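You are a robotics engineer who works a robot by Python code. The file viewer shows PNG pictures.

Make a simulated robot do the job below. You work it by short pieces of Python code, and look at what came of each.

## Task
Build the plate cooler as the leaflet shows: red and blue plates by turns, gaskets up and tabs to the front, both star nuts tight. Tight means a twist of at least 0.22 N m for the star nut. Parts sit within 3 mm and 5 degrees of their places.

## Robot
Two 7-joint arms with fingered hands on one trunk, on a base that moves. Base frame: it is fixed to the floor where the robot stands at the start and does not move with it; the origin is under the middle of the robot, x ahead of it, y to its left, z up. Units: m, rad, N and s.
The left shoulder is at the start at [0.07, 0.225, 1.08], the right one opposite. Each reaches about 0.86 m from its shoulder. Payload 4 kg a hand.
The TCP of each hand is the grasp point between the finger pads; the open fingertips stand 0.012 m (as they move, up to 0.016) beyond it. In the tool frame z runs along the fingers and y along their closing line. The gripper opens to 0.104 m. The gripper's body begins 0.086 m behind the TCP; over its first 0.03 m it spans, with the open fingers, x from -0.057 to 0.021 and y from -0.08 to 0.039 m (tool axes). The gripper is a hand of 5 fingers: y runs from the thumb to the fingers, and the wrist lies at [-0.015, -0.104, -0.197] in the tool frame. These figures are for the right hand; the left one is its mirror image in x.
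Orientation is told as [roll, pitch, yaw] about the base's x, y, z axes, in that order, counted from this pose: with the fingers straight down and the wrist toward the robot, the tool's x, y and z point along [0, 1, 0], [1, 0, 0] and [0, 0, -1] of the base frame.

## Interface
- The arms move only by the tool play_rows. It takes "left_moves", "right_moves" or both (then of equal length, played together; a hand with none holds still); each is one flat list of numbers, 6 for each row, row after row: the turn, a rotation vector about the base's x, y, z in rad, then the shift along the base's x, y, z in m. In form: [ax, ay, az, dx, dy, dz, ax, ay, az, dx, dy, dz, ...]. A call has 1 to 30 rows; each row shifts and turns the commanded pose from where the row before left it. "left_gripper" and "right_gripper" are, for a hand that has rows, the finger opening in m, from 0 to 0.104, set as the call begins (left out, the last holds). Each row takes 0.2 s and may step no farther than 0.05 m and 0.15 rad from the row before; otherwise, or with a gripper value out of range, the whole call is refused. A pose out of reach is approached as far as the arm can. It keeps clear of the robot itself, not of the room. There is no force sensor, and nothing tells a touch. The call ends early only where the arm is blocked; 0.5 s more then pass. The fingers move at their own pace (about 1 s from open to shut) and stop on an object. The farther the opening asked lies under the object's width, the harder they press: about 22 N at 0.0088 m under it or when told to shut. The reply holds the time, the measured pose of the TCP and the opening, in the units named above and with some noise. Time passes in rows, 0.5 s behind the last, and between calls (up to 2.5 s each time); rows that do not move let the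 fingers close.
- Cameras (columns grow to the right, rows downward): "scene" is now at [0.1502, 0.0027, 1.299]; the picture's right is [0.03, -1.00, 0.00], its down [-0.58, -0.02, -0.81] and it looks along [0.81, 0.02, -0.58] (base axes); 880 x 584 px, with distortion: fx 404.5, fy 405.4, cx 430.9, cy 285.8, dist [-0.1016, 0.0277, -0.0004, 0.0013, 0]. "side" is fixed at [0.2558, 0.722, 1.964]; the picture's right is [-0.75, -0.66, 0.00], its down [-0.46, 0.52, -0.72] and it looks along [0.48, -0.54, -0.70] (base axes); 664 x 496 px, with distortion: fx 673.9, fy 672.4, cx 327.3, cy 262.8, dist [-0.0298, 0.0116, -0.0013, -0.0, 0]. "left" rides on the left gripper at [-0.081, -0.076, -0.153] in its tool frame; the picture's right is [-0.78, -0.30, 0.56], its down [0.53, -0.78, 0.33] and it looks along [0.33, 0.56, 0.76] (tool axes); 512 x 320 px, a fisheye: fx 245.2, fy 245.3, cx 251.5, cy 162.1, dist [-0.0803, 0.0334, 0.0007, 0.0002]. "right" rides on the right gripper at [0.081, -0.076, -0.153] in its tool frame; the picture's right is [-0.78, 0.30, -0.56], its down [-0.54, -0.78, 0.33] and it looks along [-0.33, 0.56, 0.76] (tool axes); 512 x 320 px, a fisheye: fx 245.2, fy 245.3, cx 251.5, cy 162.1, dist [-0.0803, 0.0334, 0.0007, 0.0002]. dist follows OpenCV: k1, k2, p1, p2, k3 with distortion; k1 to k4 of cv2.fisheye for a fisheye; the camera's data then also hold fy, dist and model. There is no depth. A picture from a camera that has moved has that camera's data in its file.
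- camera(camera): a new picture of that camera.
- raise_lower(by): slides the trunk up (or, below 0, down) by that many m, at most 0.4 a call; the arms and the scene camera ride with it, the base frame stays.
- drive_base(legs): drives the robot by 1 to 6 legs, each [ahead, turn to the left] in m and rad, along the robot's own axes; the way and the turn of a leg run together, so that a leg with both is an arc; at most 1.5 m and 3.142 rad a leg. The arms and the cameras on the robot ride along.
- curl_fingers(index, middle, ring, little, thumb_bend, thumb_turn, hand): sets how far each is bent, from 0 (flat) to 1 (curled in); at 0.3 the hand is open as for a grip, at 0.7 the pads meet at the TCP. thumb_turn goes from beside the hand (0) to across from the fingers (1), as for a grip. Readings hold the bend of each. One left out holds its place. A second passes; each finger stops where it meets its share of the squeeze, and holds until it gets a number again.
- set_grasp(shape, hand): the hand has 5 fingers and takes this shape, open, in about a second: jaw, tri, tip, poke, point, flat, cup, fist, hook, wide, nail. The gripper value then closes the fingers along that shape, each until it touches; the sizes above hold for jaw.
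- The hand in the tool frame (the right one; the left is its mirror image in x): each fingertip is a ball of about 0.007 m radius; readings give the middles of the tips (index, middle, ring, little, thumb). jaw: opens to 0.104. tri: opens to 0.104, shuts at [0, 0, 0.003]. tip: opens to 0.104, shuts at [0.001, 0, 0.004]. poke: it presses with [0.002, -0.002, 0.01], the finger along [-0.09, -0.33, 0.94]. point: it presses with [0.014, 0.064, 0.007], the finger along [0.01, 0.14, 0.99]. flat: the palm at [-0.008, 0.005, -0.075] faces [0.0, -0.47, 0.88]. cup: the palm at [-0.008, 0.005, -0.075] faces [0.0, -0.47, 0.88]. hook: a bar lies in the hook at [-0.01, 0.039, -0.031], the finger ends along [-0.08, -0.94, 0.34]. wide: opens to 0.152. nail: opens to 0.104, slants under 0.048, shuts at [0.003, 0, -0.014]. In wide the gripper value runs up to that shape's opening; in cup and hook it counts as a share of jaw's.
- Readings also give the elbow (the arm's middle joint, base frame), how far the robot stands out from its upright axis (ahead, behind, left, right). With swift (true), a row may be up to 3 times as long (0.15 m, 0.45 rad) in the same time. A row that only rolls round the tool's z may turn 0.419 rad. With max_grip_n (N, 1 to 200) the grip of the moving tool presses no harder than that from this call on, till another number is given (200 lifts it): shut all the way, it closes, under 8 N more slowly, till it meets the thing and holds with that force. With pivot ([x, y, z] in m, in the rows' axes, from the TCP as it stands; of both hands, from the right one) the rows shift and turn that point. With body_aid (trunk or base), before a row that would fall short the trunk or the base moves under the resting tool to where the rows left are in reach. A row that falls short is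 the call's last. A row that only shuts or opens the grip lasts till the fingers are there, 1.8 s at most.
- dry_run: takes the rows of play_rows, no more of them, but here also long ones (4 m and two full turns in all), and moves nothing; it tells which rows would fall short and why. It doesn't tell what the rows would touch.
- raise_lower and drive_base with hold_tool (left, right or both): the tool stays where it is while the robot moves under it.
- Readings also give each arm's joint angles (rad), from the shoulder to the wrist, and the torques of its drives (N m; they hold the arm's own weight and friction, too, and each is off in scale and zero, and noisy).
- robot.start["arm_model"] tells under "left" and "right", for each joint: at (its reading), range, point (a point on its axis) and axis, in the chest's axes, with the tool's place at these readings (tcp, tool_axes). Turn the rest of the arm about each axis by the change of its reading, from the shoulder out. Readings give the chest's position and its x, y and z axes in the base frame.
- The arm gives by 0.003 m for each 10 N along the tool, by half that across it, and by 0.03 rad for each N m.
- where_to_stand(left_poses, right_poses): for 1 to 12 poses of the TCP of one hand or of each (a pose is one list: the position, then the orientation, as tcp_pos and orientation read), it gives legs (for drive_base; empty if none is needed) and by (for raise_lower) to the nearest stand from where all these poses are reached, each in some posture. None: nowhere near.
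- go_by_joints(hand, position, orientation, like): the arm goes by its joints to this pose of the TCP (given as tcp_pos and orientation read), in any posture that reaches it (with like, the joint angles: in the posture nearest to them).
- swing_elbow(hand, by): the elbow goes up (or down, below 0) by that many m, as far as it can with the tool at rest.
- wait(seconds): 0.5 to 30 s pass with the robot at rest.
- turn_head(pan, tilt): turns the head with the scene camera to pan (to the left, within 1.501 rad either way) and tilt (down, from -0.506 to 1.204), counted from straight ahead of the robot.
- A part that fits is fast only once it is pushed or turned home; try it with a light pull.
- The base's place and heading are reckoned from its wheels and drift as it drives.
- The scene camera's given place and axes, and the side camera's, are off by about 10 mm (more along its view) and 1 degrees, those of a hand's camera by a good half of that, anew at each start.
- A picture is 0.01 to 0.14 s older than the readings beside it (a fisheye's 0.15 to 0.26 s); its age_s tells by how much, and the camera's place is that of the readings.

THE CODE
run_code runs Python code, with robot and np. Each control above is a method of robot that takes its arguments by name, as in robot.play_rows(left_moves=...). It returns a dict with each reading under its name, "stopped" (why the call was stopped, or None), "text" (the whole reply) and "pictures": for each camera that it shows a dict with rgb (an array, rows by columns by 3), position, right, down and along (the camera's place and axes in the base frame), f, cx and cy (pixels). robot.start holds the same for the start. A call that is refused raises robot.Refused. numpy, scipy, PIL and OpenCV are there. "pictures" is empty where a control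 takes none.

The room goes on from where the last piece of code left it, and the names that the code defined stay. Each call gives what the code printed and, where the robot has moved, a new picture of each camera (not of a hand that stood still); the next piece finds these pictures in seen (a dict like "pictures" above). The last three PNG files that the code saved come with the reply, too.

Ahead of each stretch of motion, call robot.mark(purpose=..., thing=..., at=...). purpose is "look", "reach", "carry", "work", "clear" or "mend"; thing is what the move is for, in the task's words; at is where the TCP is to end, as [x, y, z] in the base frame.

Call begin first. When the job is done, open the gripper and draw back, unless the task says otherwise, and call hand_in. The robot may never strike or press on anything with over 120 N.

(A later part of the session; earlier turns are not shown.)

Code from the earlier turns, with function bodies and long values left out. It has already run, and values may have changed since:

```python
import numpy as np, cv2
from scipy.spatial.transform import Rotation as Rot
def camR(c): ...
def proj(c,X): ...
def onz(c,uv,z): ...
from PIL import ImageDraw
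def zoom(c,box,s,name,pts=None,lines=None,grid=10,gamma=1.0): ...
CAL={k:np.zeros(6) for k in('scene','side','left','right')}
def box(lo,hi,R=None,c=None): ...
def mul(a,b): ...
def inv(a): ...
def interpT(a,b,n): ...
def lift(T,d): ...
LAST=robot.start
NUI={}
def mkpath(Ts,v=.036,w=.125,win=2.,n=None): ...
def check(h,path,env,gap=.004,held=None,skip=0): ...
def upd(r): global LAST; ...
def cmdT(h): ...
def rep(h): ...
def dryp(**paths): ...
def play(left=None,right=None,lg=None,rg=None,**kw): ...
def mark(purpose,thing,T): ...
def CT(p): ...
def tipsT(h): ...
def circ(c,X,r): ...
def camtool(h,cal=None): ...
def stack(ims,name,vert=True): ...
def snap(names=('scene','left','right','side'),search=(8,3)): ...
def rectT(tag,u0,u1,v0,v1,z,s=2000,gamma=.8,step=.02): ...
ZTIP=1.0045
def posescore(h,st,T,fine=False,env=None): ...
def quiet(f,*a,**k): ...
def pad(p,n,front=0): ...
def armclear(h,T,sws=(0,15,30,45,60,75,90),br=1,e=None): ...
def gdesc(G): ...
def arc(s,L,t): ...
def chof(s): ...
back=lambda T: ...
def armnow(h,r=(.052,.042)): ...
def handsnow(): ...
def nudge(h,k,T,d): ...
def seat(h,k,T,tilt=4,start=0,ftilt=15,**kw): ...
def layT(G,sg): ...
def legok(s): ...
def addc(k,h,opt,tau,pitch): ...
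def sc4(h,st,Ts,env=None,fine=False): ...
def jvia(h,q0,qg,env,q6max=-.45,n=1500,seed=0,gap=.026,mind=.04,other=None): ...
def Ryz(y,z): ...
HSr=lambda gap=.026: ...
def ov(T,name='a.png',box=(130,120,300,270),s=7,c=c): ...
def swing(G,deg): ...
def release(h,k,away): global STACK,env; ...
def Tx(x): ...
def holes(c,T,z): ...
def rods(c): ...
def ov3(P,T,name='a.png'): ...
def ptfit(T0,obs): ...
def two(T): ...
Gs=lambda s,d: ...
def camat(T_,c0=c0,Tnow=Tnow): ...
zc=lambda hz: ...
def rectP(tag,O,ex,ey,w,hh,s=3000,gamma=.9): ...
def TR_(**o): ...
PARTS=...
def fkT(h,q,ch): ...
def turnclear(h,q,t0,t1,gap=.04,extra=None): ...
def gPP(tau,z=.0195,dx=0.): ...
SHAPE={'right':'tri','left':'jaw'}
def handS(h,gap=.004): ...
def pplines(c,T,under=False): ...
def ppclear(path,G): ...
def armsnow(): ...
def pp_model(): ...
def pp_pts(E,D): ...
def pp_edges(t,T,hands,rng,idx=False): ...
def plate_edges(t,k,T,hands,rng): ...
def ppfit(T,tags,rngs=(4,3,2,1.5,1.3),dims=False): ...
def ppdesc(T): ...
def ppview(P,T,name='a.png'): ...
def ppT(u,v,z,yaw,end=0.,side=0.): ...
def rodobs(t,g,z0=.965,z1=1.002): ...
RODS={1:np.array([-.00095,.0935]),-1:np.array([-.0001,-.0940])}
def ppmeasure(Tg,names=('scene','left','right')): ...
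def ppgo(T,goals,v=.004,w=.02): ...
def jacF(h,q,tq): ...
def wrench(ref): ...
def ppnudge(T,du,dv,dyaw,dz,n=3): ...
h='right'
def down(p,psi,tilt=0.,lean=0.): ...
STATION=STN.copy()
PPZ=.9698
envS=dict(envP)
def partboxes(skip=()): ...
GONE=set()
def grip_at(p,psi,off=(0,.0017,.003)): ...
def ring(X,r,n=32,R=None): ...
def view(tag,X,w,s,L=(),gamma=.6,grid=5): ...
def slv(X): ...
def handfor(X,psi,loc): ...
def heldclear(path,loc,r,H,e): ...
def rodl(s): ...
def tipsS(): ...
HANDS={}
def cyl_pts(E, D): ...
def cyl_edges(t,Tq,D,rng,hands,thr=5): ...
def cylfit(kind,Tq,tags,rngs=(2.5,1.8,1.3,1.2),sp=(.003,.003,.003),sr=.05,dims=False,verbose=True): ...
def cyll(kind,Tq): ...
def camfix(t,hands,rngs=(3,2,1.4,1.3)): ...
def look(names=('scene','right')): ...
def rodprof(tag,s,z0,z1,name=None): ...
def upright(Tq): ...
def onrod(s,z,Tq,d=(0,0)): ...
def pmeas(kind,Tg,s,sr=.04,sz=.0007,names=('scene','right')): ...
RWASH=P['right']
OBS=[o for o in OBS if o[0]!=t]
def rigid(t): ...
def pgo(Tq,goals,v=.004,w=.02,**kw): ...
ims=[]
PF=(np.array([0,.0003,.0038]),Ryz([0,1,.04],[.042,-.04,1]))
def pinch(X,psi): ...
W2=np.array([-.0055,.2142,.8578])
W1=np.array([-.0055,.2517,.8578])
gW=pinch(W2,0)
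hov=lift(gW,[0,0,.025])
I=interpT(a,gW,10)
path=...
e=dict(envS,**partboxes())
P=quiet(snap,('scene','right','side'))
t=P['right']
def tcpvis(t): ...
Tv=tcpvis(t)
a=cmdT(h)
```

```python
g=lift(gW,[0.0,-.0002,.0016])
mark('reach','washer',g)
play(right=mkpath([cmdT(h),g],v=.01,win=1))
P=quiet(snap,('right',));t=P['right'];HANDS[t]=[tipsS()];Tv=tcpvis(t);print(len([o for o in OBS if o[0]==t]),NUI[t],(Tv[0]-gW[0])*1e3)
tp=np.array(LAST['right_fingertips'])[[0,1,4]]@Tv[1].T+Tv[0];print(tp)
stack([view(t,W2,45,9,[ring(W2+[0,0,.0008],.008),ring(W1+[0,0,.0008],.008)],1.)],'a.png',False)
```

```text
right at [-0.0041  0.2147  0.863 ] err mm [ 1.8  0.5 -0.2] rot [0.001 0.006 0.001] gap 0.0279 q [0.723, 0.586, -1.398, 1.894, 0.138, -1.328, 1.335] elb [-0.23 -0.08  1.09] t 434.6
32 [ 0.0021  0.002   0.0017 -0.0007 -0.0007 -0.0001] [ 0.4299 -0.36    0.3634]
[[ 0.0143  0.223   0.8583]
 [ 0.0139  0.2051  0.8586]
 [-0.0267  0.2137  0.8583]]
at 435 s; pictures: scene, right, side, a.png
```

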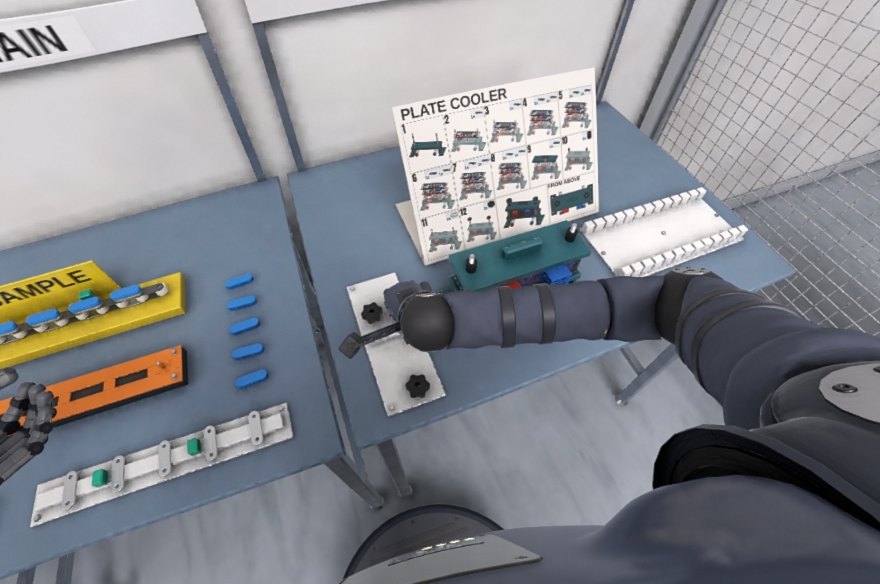

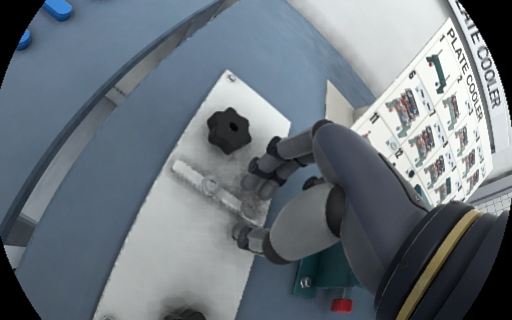

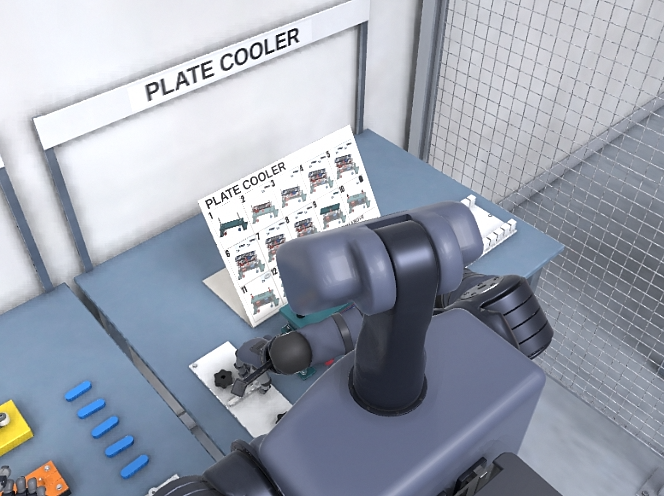

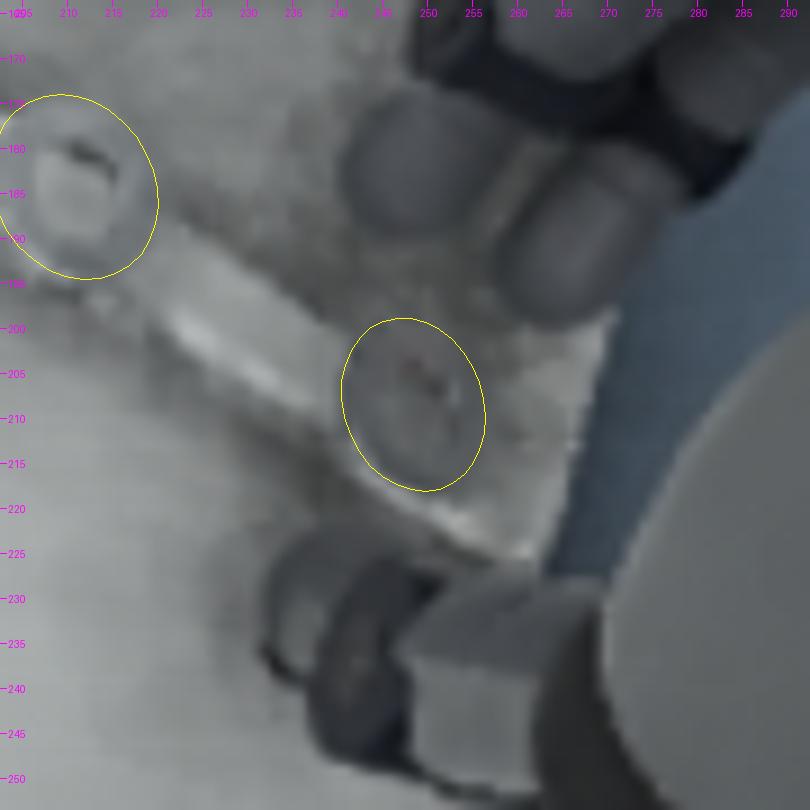

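```python
g=lift(cmdT(h),[0,0,-.0008])
play(right=[cmdT(h),g,g,g,g,g],rg=0.,max_grip_n=5)
print(LAST['right_fingertips'],LAST['right_bend'])
P=quiet(snap,('right',));t=P['right'];HANDS[t]=[tipsS()];Tv=tcpvis(t);print(len([o for o in OBS if o[0]==t]),NUI[t],(Tv[0]-gW[0])*1e3)
tp=np.array(LAST['right_fingertips'])[[0,1,4]]@Tv[1].T+Tv[0];print(tp)
stack([view(t,W2,30,14,[ring(W2+[0,0,.0008],.008)],.9),view(t,W2,30,14,[],.9)],'a.png',False)
```

```text
right at [-0.0031  0.2147  0.862 ] err mm [ 2.8  0.6 -0.4] rot [0.002 0.004 0.003] gap 0.0064 q [0.721, 0.583, -1.398, 1.89, 0.136, -1.326, 1.335] elb [-0.23 -0.08  1.09] t 436.6
[[0.0086, 0.0094, 0.0042], [-0.0083, 0.0083, 0.0039], [-0.0243, -0.007, -0.0622], [-0.0358, -0.0073, -0.0677], [0.0, -0.0112, 0.0016]] [0.69, 0.69, 0.99, 1.0, 0.67, 1.0]
31 [-0.0005  0.002   0.0008 -0.0007 -0.0006 -0.0009] [ 0.7483  0.6302 -0.3955]
[[ 0.0043  0.2235  0.857 ]
 [ 0.0033  0.2066  0.8579]
 [-0.0163  0.2149  0.8592]]
at 437 s; pictures: scene, right, side, a.png
```

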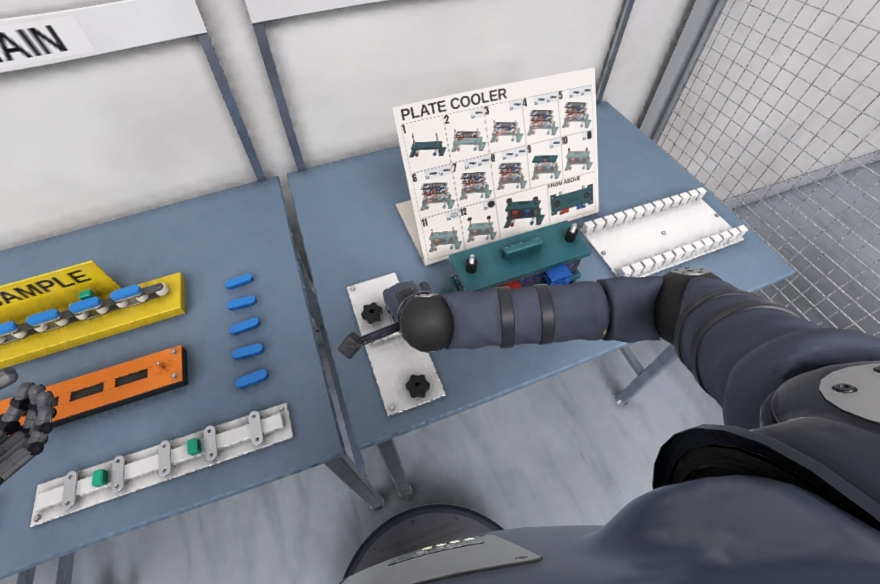

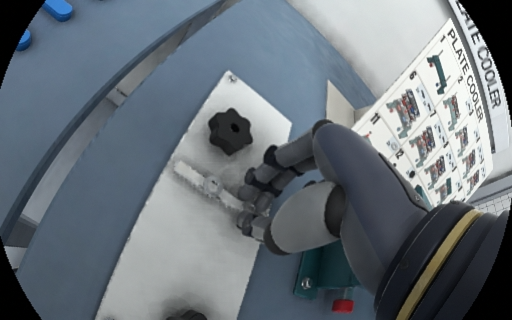

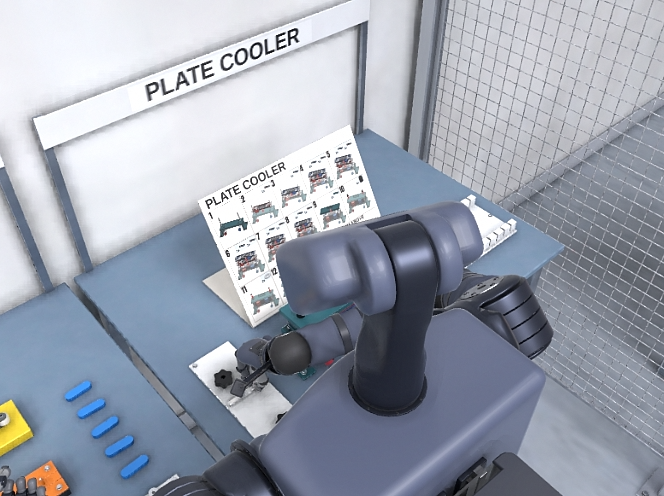

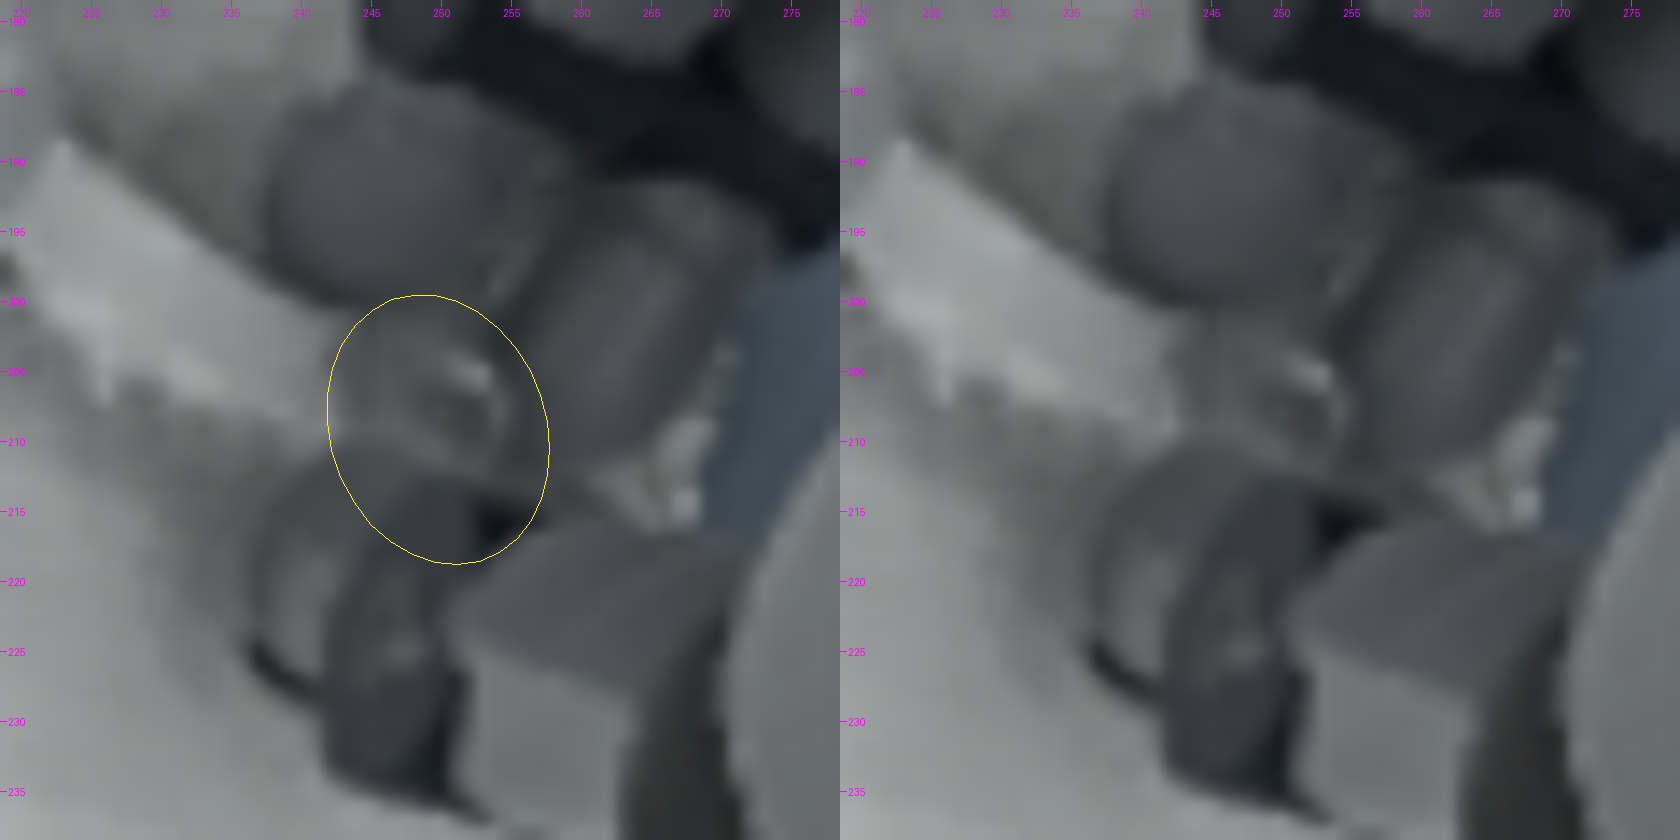

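```python
a=cmdT(h);mark('carry','washer',pinch([*RODS[1],.993],58))
play(right=mkpath([a,lift(a,[0,0,.006]),lift(a,[0,0,.035])],v=[.003,.012],win=1))
print(LAST['right_fingertips'],LAST['right_bend'])
P=quiet(snap,('right',));t=P['right'];HANDS[t]=[tipsS()];Tv=tcpvis(t);Xw=mul(Tv,PF)[0]
stack([view(t,Xw,30,14,[ring(Xw+[0,0,.0008],.008),ring(W2,.008)],.9),view(t,Xw,30,14,[],.9)],'a.png',False)
```

```text
right at [-0.0045  0.2134  0.8959] err mm [ 1.5 -0.7 -1.5] rot [0.002 0.004 0.003] gap 0.0071 q [0.756, 0.597, -1.36, 1.97, 0.192, -1.405, 1.304] elb [-0.22 -0.08  1.1 ] t 438.2
[[0.0084, 0.0085, 0.0037], [-0.009, 0.0068, 0.0039], [-0.025, -0.0061, -0.0629], [-0.0358, -0.0073, -0.0677], [0.0006, -0.0111, 0.0019]] [0.69, 0.7, 1.0, 1.0, 0.66, 1.0]
at 438 s; pictures: scene, right, side, a.png
```

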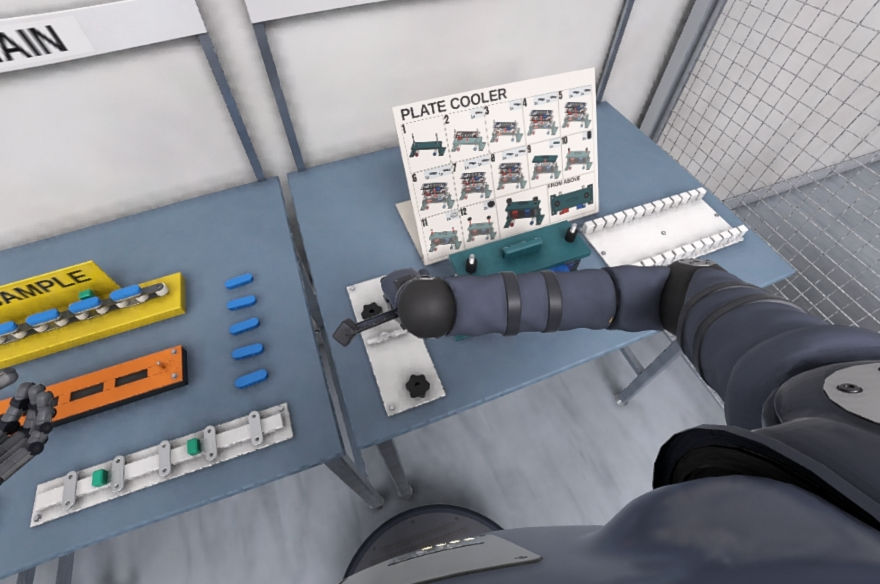

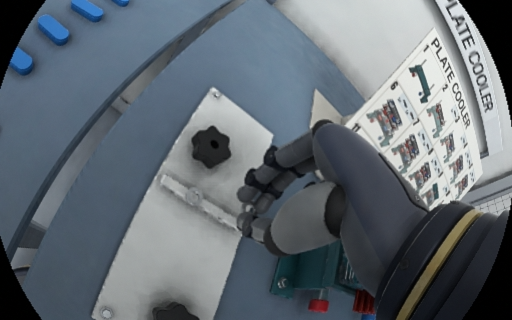

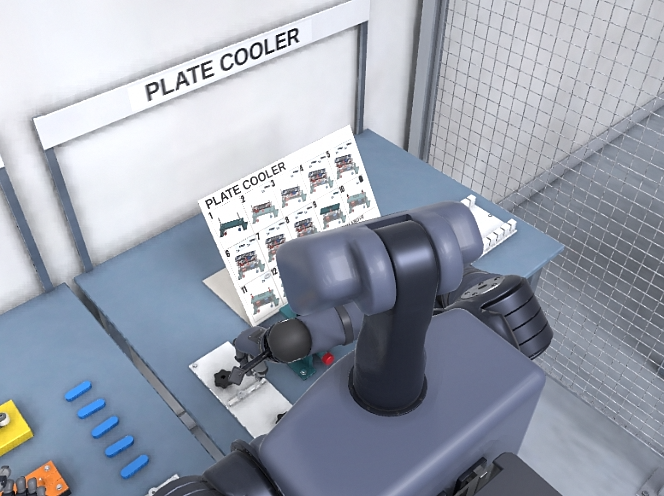

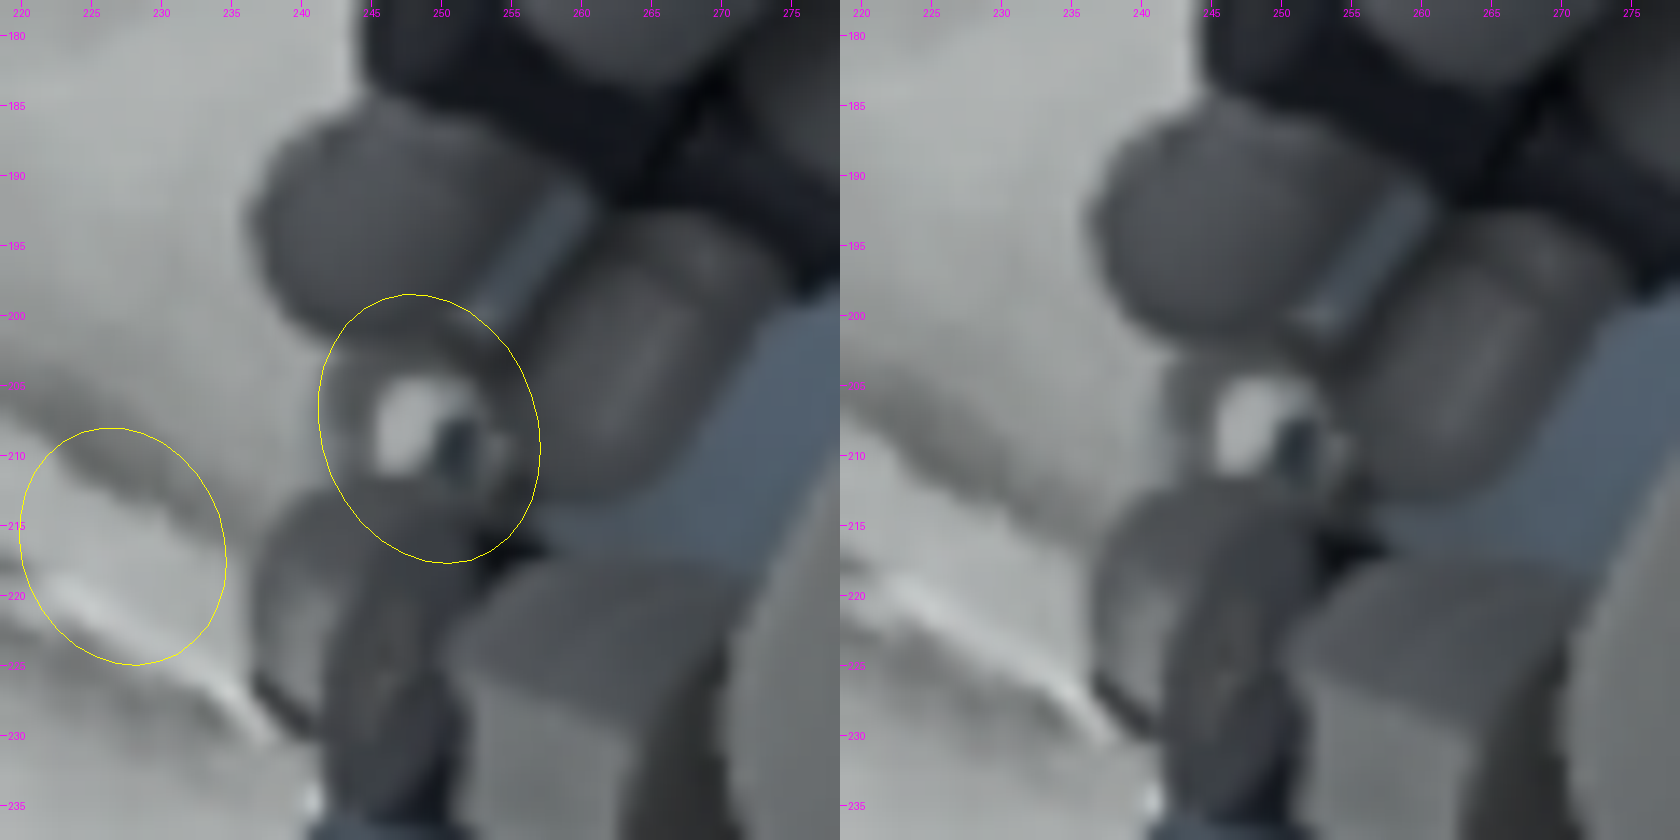

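```python
GONE.add('w2')
a=cmdT(h);hv=lift(pinch([*RODS[-1],ZTIP+.006],52),[-.0005,0,.0012]);I=interpT(a,hv,10)
path=mkpath([a,(np.array([-.008,.2,.99]),I[1][1]),(np.array([-.015,.12,1.045]),I[4][1]),(hv[0]+[0,.035,.022],I[9][1]),lift(hv,[0,0,.012]),hv],v=[.03,.034,.034,.02,.005],win=2)
e=dict(envS,**partboxes())
print(len(path),check(h,path,e,.008),check(h,path[:-4],e,.008),dryp(right=path))
mark('carry','washer',pinch([*RODS[-1],.993],52))
play(right=path)
P=look();t=P['right'];Tv=tcpvis(t);Xw=mul(Tv,PF)[0];print(Xw,LAST['right_fingertips'])
L=[ring(Xw+[0,0,.0008],.008),ring(Xw+[0,0,.0008],.0043),ring([*RODS[-1],ZTIP],.0035)]
stack([view(t,Xw,22,18,L,.7),view(P['scene'],Xw,14,28,L,.7)],'a.png',False);stack([view(t,Xw,22,18,[],.7),view(P['scene'],Xw,14,28,[],.7)],'b.png',False)
```

```text
19 ((np.float64(0.0022), 'rodR', 18), (9, None, 0)) ((np.float64(0.0151), 'rodR', 14), (9, None, 0)) every row is in reach
right at [ 0.0007 -0.0935  1.0158] err mm [1.7 0.8 0.3] rot [-0.001 -0.001  0.004] gap 0.0002 q [0.892, 1.4, -1.098, 1.663, 1.967, -0.874, -0.949] elb [-0.37 -0.23  1.27] t 442.5
('S165', (90, 178, np.float64(0.12)), array([ 0.0002,  0.0004,  0.0001, -0.0001,  0.0002,  0.0002]))
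('R165', (46, 171, np.float64(0.2)), array([ 0.0007,  0.0014, -0.0063, -0.0007, -0.0002, -0.0005]))
[ 0.0006 -0.093   1.0098] [[0.0087, 0.0044, 0.0032], [-0.0084, 0.0029, 0.0047], [-0.025, -0.0061, -0.0629], [-0.037, -0.0072, -0.0676], [0.0009, -0.0055, 0.002]]
at 442 s; pictures: scene, right, side, a.png, b.png
```

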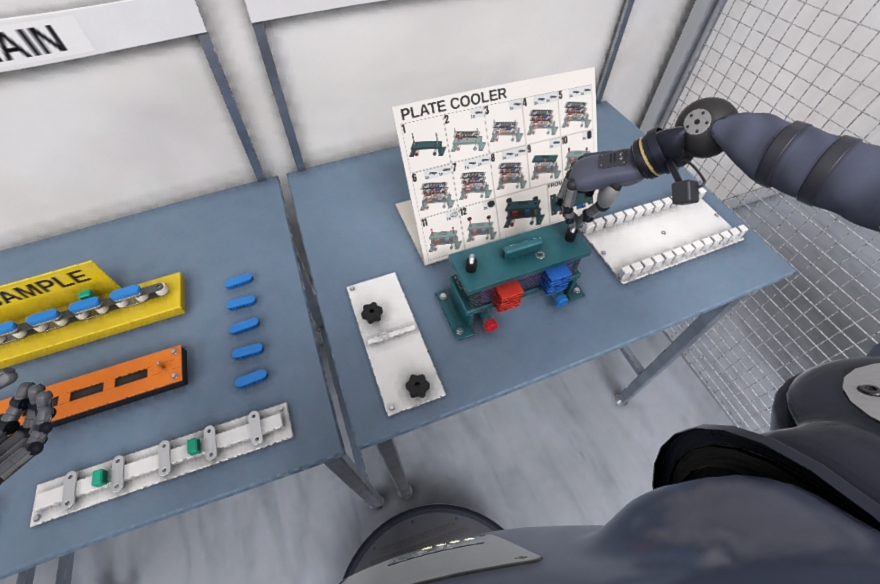

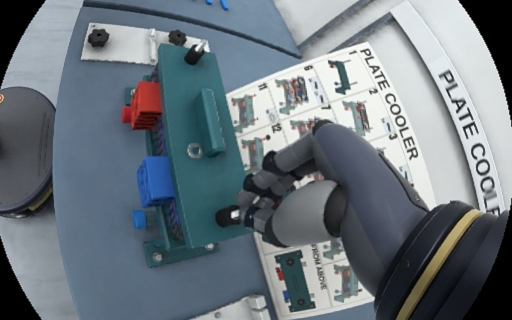

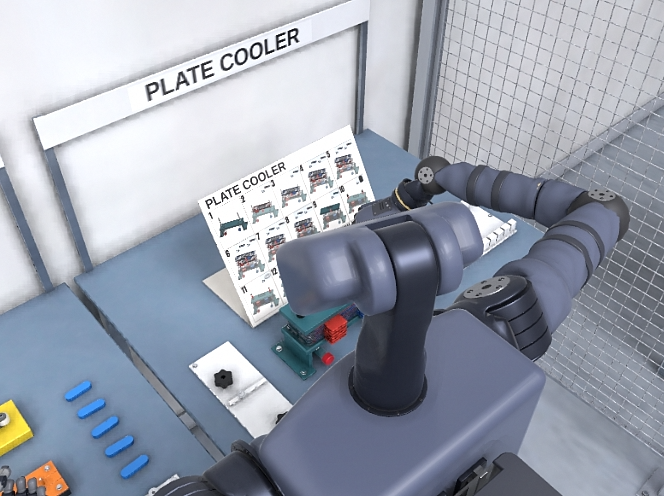

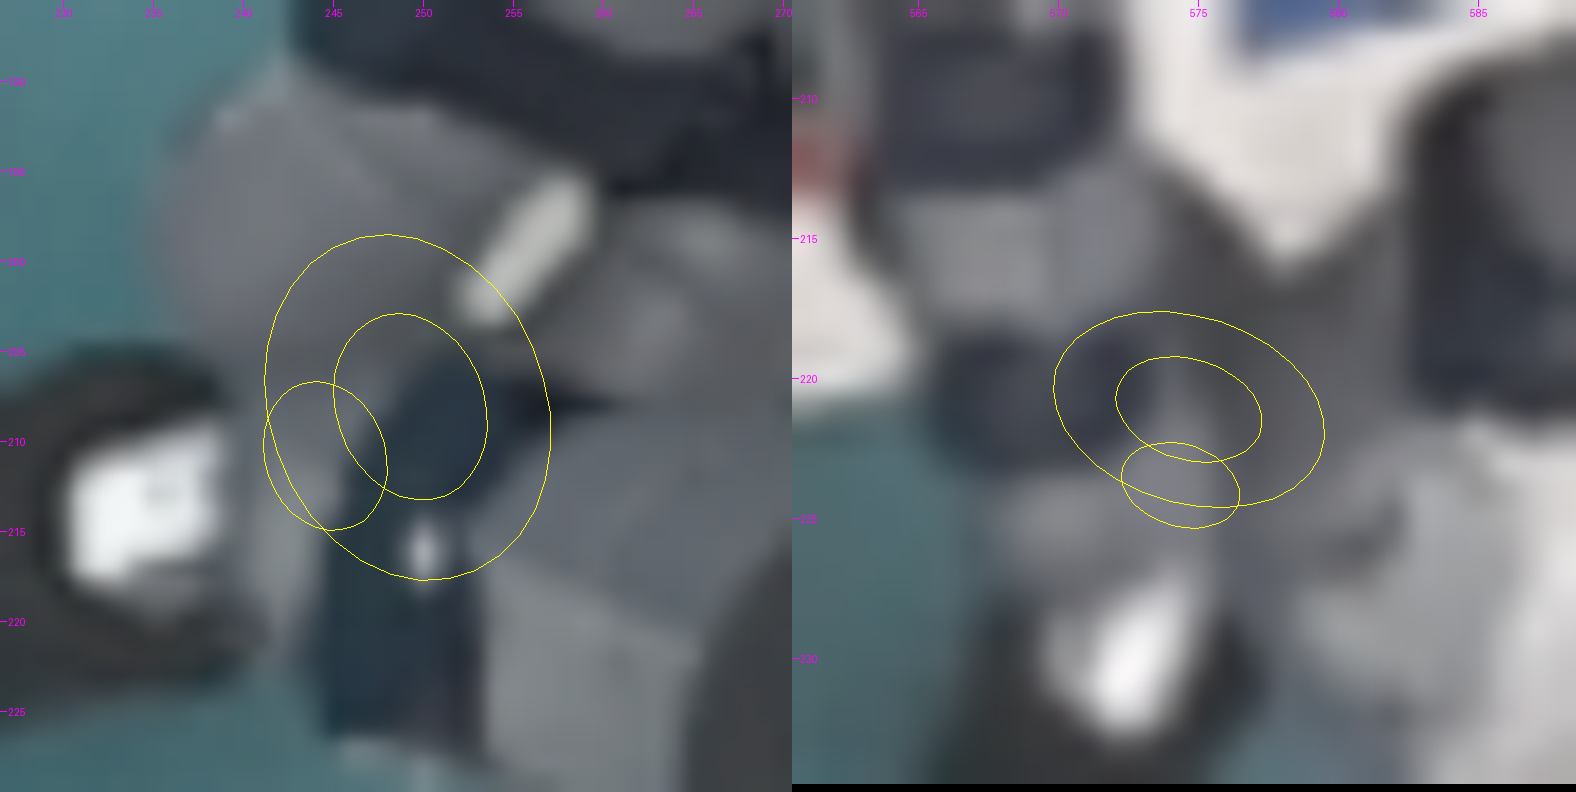

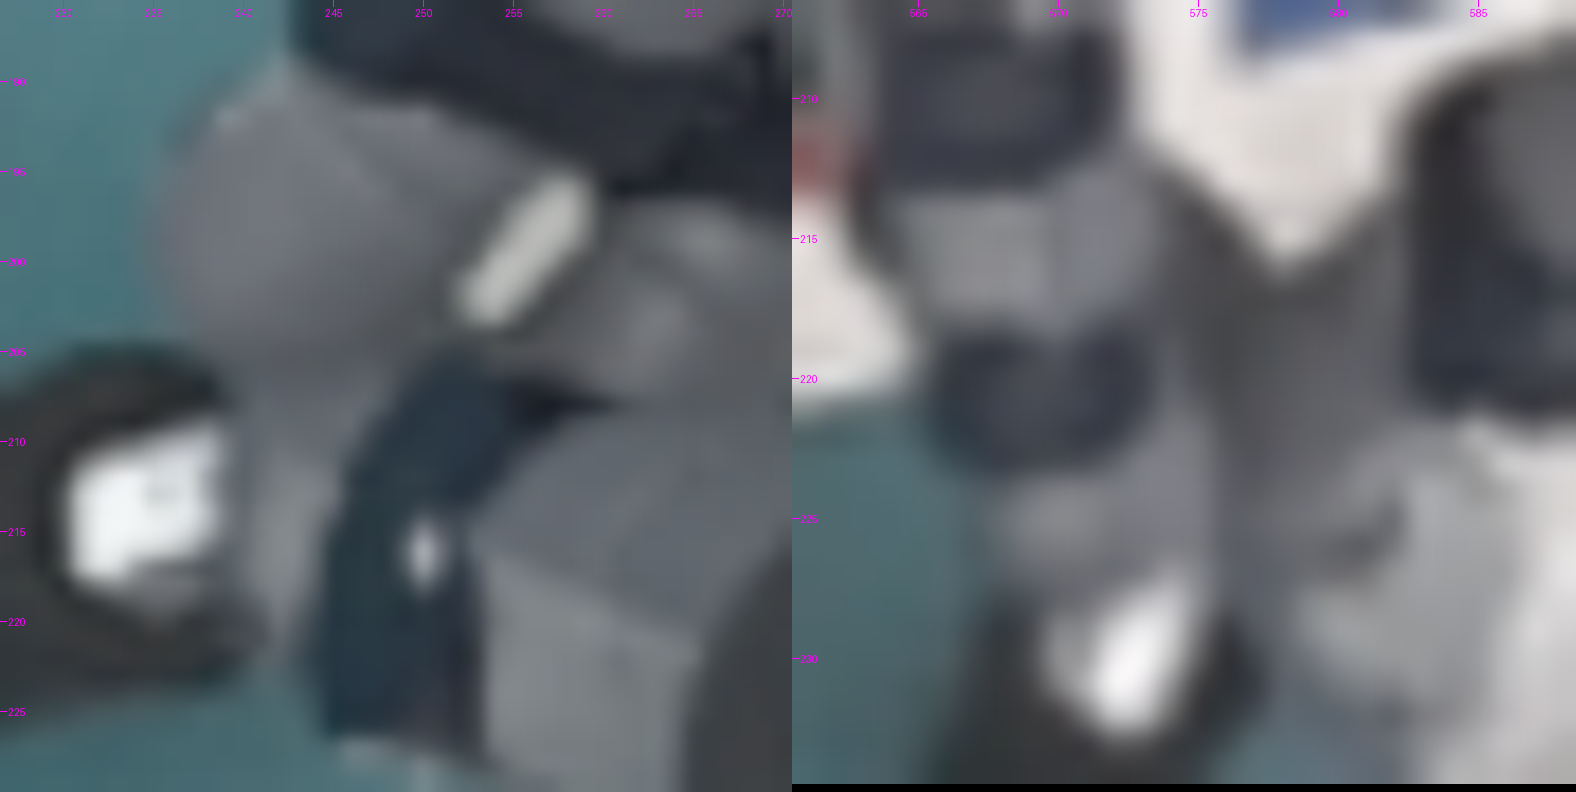

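```python
Xs=onz(CT(P['scene']),(540.5,255.3),PPZ+.0016);Xr=onz(CT(P['right']),(195,151),PPZ+.0016);print(Xs,Xr)
TW=cylfit('w',(np.r_[Xr[:2],PPZ],np.eye(3)),list(P.values()),sp=(.003,.003,1e-5),sr=1e-4,dims=True)
stack([view(P['right'],TW[0],25,16,cyll('w',TW),.8),view(P['scene'],TW[0],14,28,cyll('w',TW),.8)],'a.png',False)
stack([rectT(P['right'],-.05,.05,-.12,.06,PPZ+.001,6000,.8,.01),rectT(P['scene'],-.05,.05,-.12,.06,PPZ+.001,6000,.8,.01)],'b.png')
print(robot.start['text'][:3000] if 'text' in robot.start else '')
print([k for k in robot.start])
```

```text
[-0.0178 -0.0269  0.9714] [-0.0152 -0.0274  0.9714]
fit [-14.83 -26.46 969.8 ] tilt [ 0. -0.] [('S165', 40, np.float64(0.29)), ('R165', 78, np.float64(0.18))] {'Ro': np.float64(8.14), 'Ri': np.float64(3.86), 'H': np.float64(1.36)}
time_s: 0.0
left_tcp_pos: [0.5871, 0.2338, 1.0743]
left_orientation: [0.001, -0.001, 0.001]
left_finger_gap: 0.1036
left_shape: jaw
left_bend: [0.3, 0.3, 0.3, 0.3, 0.3, 0.97]
left_fingertips: [[-0.0055, 0.0585, 0.0031], [0.0111, 0.0588, 0.0034], [0.0273, 0.0594, 0.0], [0.0423, 0.0566, -0.0187], [-0.0001, -0.0586, 0.0018]]
left_joint angles: [1.377, 0.623, -0.628, 1.691, 0.922, -1.934, 0.621]
left_joint torques: [13.21, 1.69, 4.53, 2.03, -0.42, 0.89, 0.12]
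left_elbow: [0.3442, 0.4076, 1.042]
right_tcp_pos: [0.5834, -0.2326, 1.0694]
right_orientation: [0.0, 0.0, 0.0]
right_finger_gap: 0.1035
right_shape: jaw
right_bend: [0.3, 0.3, 0.3, 0.3, 0.3, 0.97]
right_fingertips: [[0.0055, 0.0576, 0.0034], [-0.0102, 0.0596, 0.0035], [-0.0273, 0.0588, -0.0003], [-0.043, 0.0573, -0.0191], [0.0002, -0.0591, 0.0019]]
right_joint angles: [1.511, 0.744, -0.873, 1.707, -2.053, 1.787, -2.414]
right_joint torques: [9.8, -0.66, 6.38, 0.73, -0.37, -0.58, 0.01]
right_elbow: [0.3246, -0.435, 1.0789]
trunk travel left (down, up): [-0.575, 0.365]
robot x, y, heading: [0.0029, -0.0008, -0.001]
stands out: [0.662, 0.27, 0.489, 0.518]
chest position: [0.0002, 0.0005, 1.0805]
chest axes: [[1.0, 0.0, -0.0002], [0.0, 1.0, 0.0], [0.0002, 0.0, 1.0]]
head pan, tilt: [0.028, 0.621]
['stopped', 'text', 'time_s', 'left_tcp_pos', 'left_orientation', 'left_finger_gap', 'left_shape', 'left_bend', 'left_fingertips', 'left_joint angles', 'left_joint torques', 'left_elbow', 'right_tcp_pos', 'right_orientation', 'right_finger_gap', 'right_shape', 'right_bend', 'right_fingertips', 'right_joint angles', 'right_joint torques', 'right_elbow', 'trunk travel left (down, up)', 'robot x, y, heading', 'stands out', 'chest position', 'chest axes', 'head pan, tilt', 'pictures', 'arm_model']
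at 442 s; pictures: a.png, b.png
```

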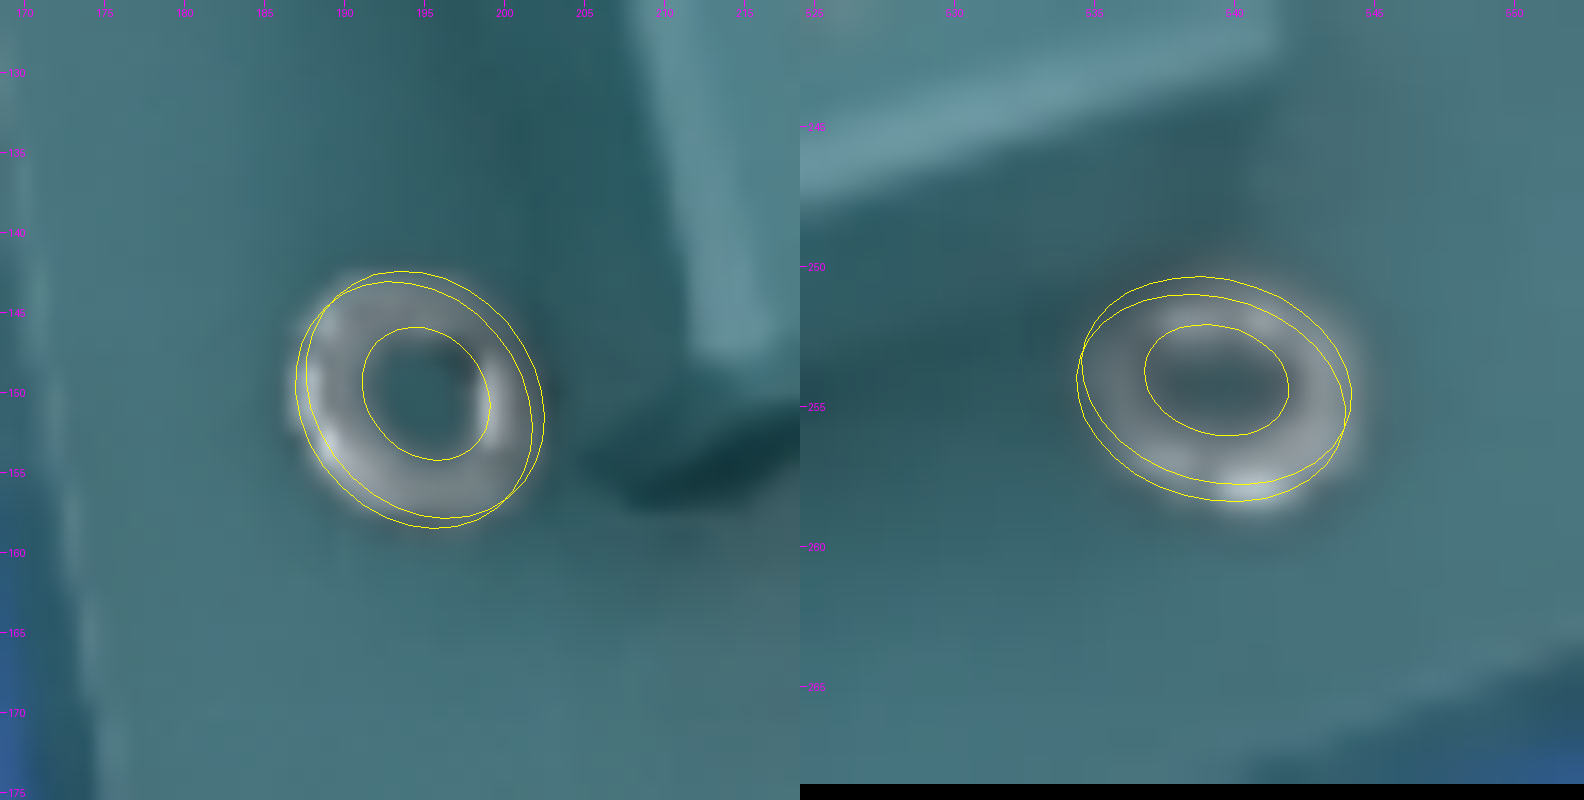

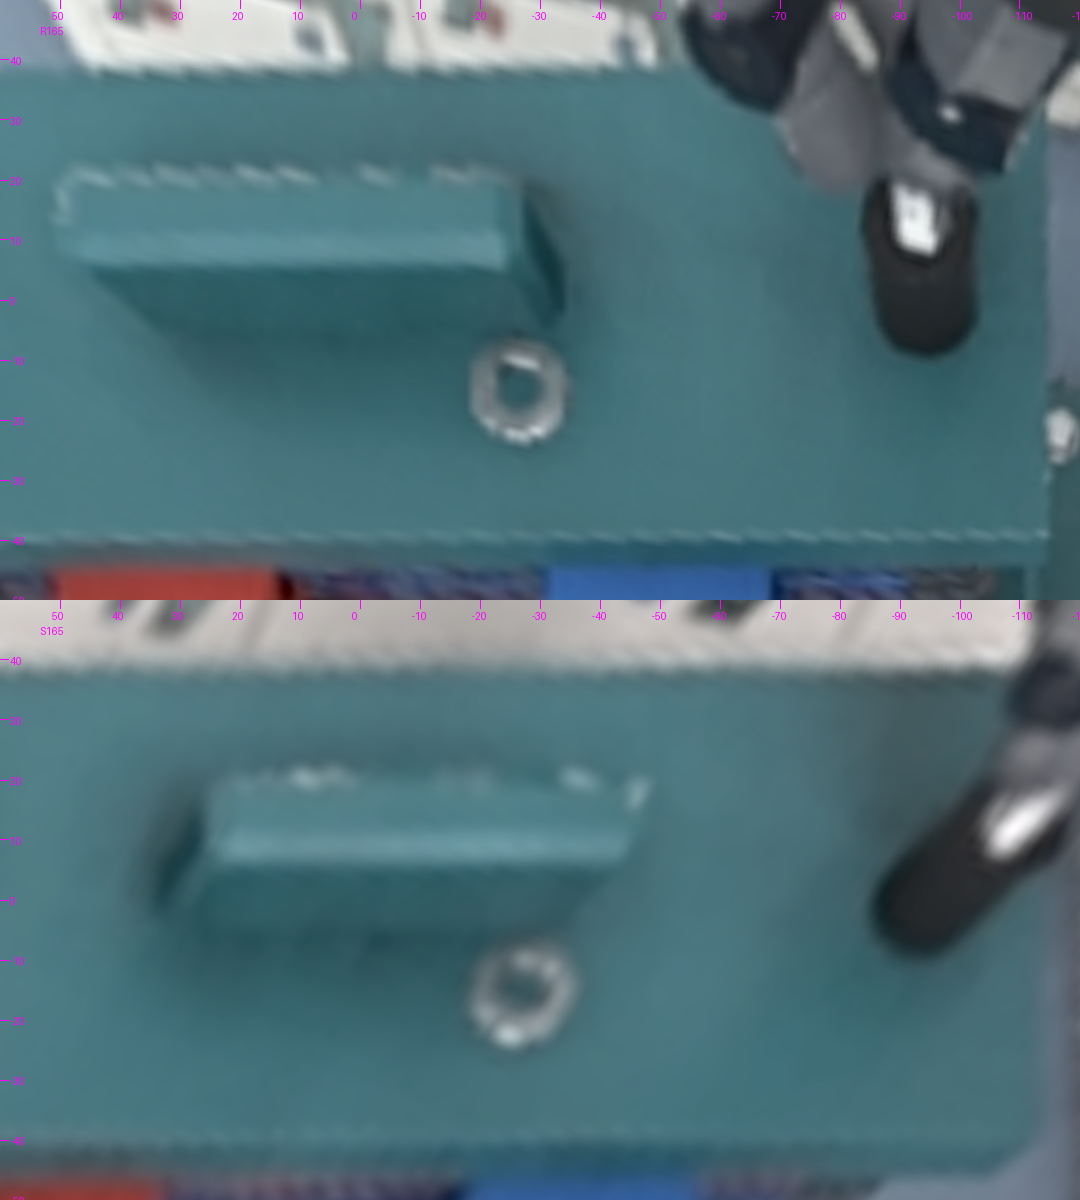

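```python
WD=np.array([-.0148,-.0265,PPZ])
for psi in(-90,-80,80,90,100,110): print(psi,np.max(posescore(h,STATION,down(WD,psi)),1).round(2))
a=cmdT(h);hv=down(WD+[0,0,.065],97);I=interpT(a,hv,10)
path=mkpath([a,lift(a,[0,0,.018]),hv],v=[.012,.03],w=.13,win=1.5)
print(len(path),check(h,path,e,.002,skip=2),dryp(right=path+[down(WD,97)]))
mark('mend','washer',down(WD,97))
play(right=path)
upd(robot.set_grasp(shape='nail',hand=h));SHAPE[h]='nail'
print(LAST['right_fingertips'],LAST['right_bend'],LAST['right_finger_gap']);rep(h)
```

```text
-90 [0.21 0.21]
-80 [0.27 0.27]
80 [0.92 0.87]
90 [0.86 0.76]
100 [0.75 0.72]
110 [0.67 0.63]
11 ((np.float64(0.0157), 'rodR', 3), (9, None, 0)) every row is in reach
right at [-0.0116 -0.0259  1.0345] err mm [ 3.2  0.6 -0.3] rot [-0.004 -0.005  0.003] gap 0.0002 q [1.07, 1.136, -1.124, 1.529, 2.004, -1.438, -1.436] elb [-0.29 -0.2   1.25] t 444.9
[[0.0012, 0.0534, 0.0047], [-0.008, -0.0053, -0.0465], [-0.0243, -0.0068, -0.0573], [-0.0381, -0.0082, -0.0648], [-0.0004, -0.0568, 0.0014]] [0.33, 0.92, 0.96, 0.98, 0.35, 0.98] 0.0941
right at [-0.0116 -0.0261  1.0342] err mm [ 3.2  0.4 -0.6] rot [-0.003 -0.002  0.001] gap 0.0941 q [1.068, 1.136, -1.124, 1.527, 2.004, -1.438, -1.436] elb [-0.29 -0.2   1.25] t 445.8
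at 446 s; pictures: scene, right, side
```

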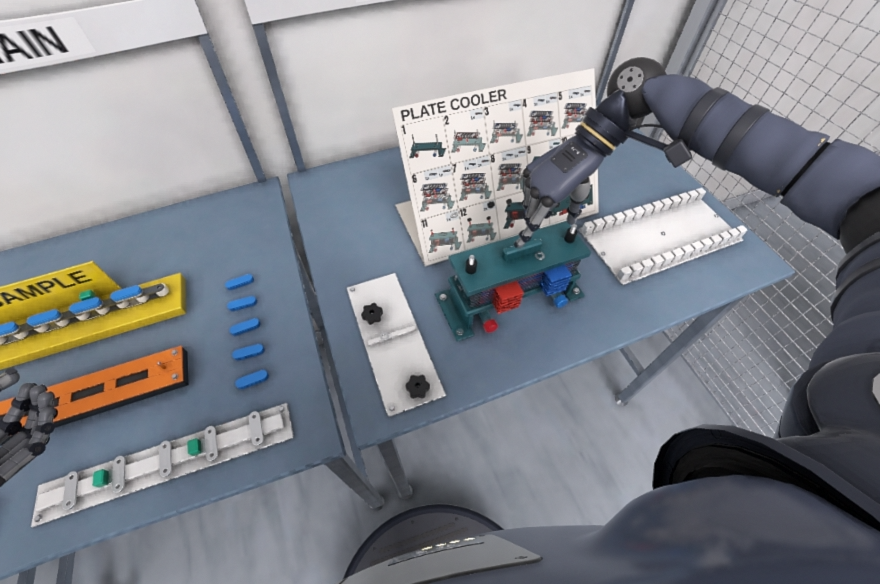

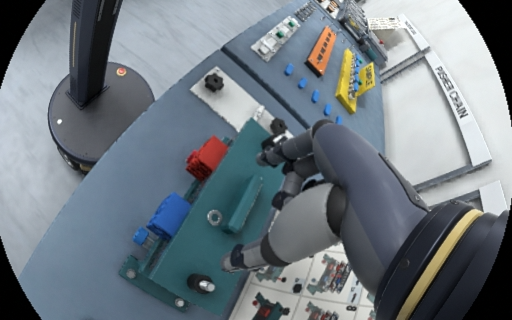

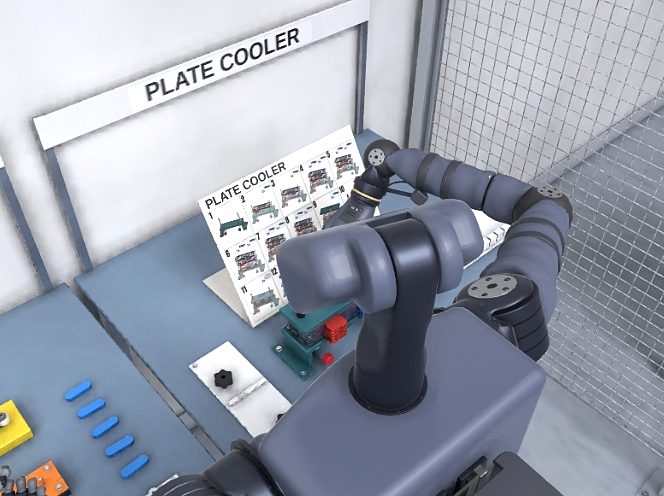

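```python
a=cmdT(h);g=down(WD+[-.003,0,.034],97)
play(right=pad(mkpath([a,g],v=.008,win=1),8,front=2),rg=.026)
print(LAST['right_fingertips'],LAST['right_bend'])
P=look();t=P['right'];Tv=tcpvis(t);print((Tv[0]-cmdT(h)[0])*1e3,Rot.from_matrix(Tv[1]@cmdT(h)[1].T).as_rotvec().round(4))
tp=np.array(LAST['right_fingertips'])@Tv[1].T+Tv[0];print(tp)
def tipc(t,tp,r=.007): return [circ(CT(t),x,r) for x in tp]
def view2(tag,X,w,s,L=(),L2=(),gamma=.6,grid=5):
    c=CT(tag);u=proj(c,X)[0].round().astype(int);return zoom(c,(u[0]-w,u[1]-w,u[0]+w,u[1]+w),s,None,lines=[proj(c,l) for l in L]+list(L2),gamma=gamma,grid=grid)
X=tp[[0,4]].mean(0)+[0,0,.005]
stack([view2(t,X,50,9,[ring(WD,.008)],tipc(t,tp[[0,1,4]])),view2(P['scene'],X,30,15,[ring(WD,.008)],tipc(P['scene'],tp[[0,1,4]]))],'a.png',False)
stack([view2(t,X,50,9),view2(P['scene'],X,30,15)],'b.png',False)
```

```text
right at [-0.0157 -0.0258  1.0017] err mm [ 2.1  0.7 -2.1] rot [-0.003 -0.002  0.001] gap 0.0259 q [1.007, 1.129, -1.133, 1.515, 1.988, -1.384, -1.48] elb [-0.29 -0.2   1.23] t 449.5
[[0.0019, 0.0203, -0.0146], [-0.009, -0.0041, -0.0476], [-0.0257, -0.0072, -0.0551], [-0.0358, -0.0079, -0.0621], [0.0023, -0.0204, -0.0143]] [0.71, 0.93, 0.95, 0.96, 0.5, 1.0]
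('S166', (80, 170, np.float64(0.11)), array([ 0.0004, -0.0003,  0.0002, -0.0004,  0.    , -0.0002]))
('R166', (6, 105, np.float64(0.1)), array([ 0.0071, -0.0017,  0.0033, -0.0007, -0.0016, -0.0019]))
[ 2.1398  0.1626 -3.4448] [ 0.0058 -0.0048  0.0037]
[[-0.0202 -0.0065  1.015 ]
 [-0.0064 -0.0296  1.048 ]
 [ 0.0105 -0.0306  1.0556]
 [ 0.0206 -0.03    1.0626]
 [-0.0154 -0.0469  1.0145]]
at 450 s; pictures: scene, right, side, a.png, b.png
```

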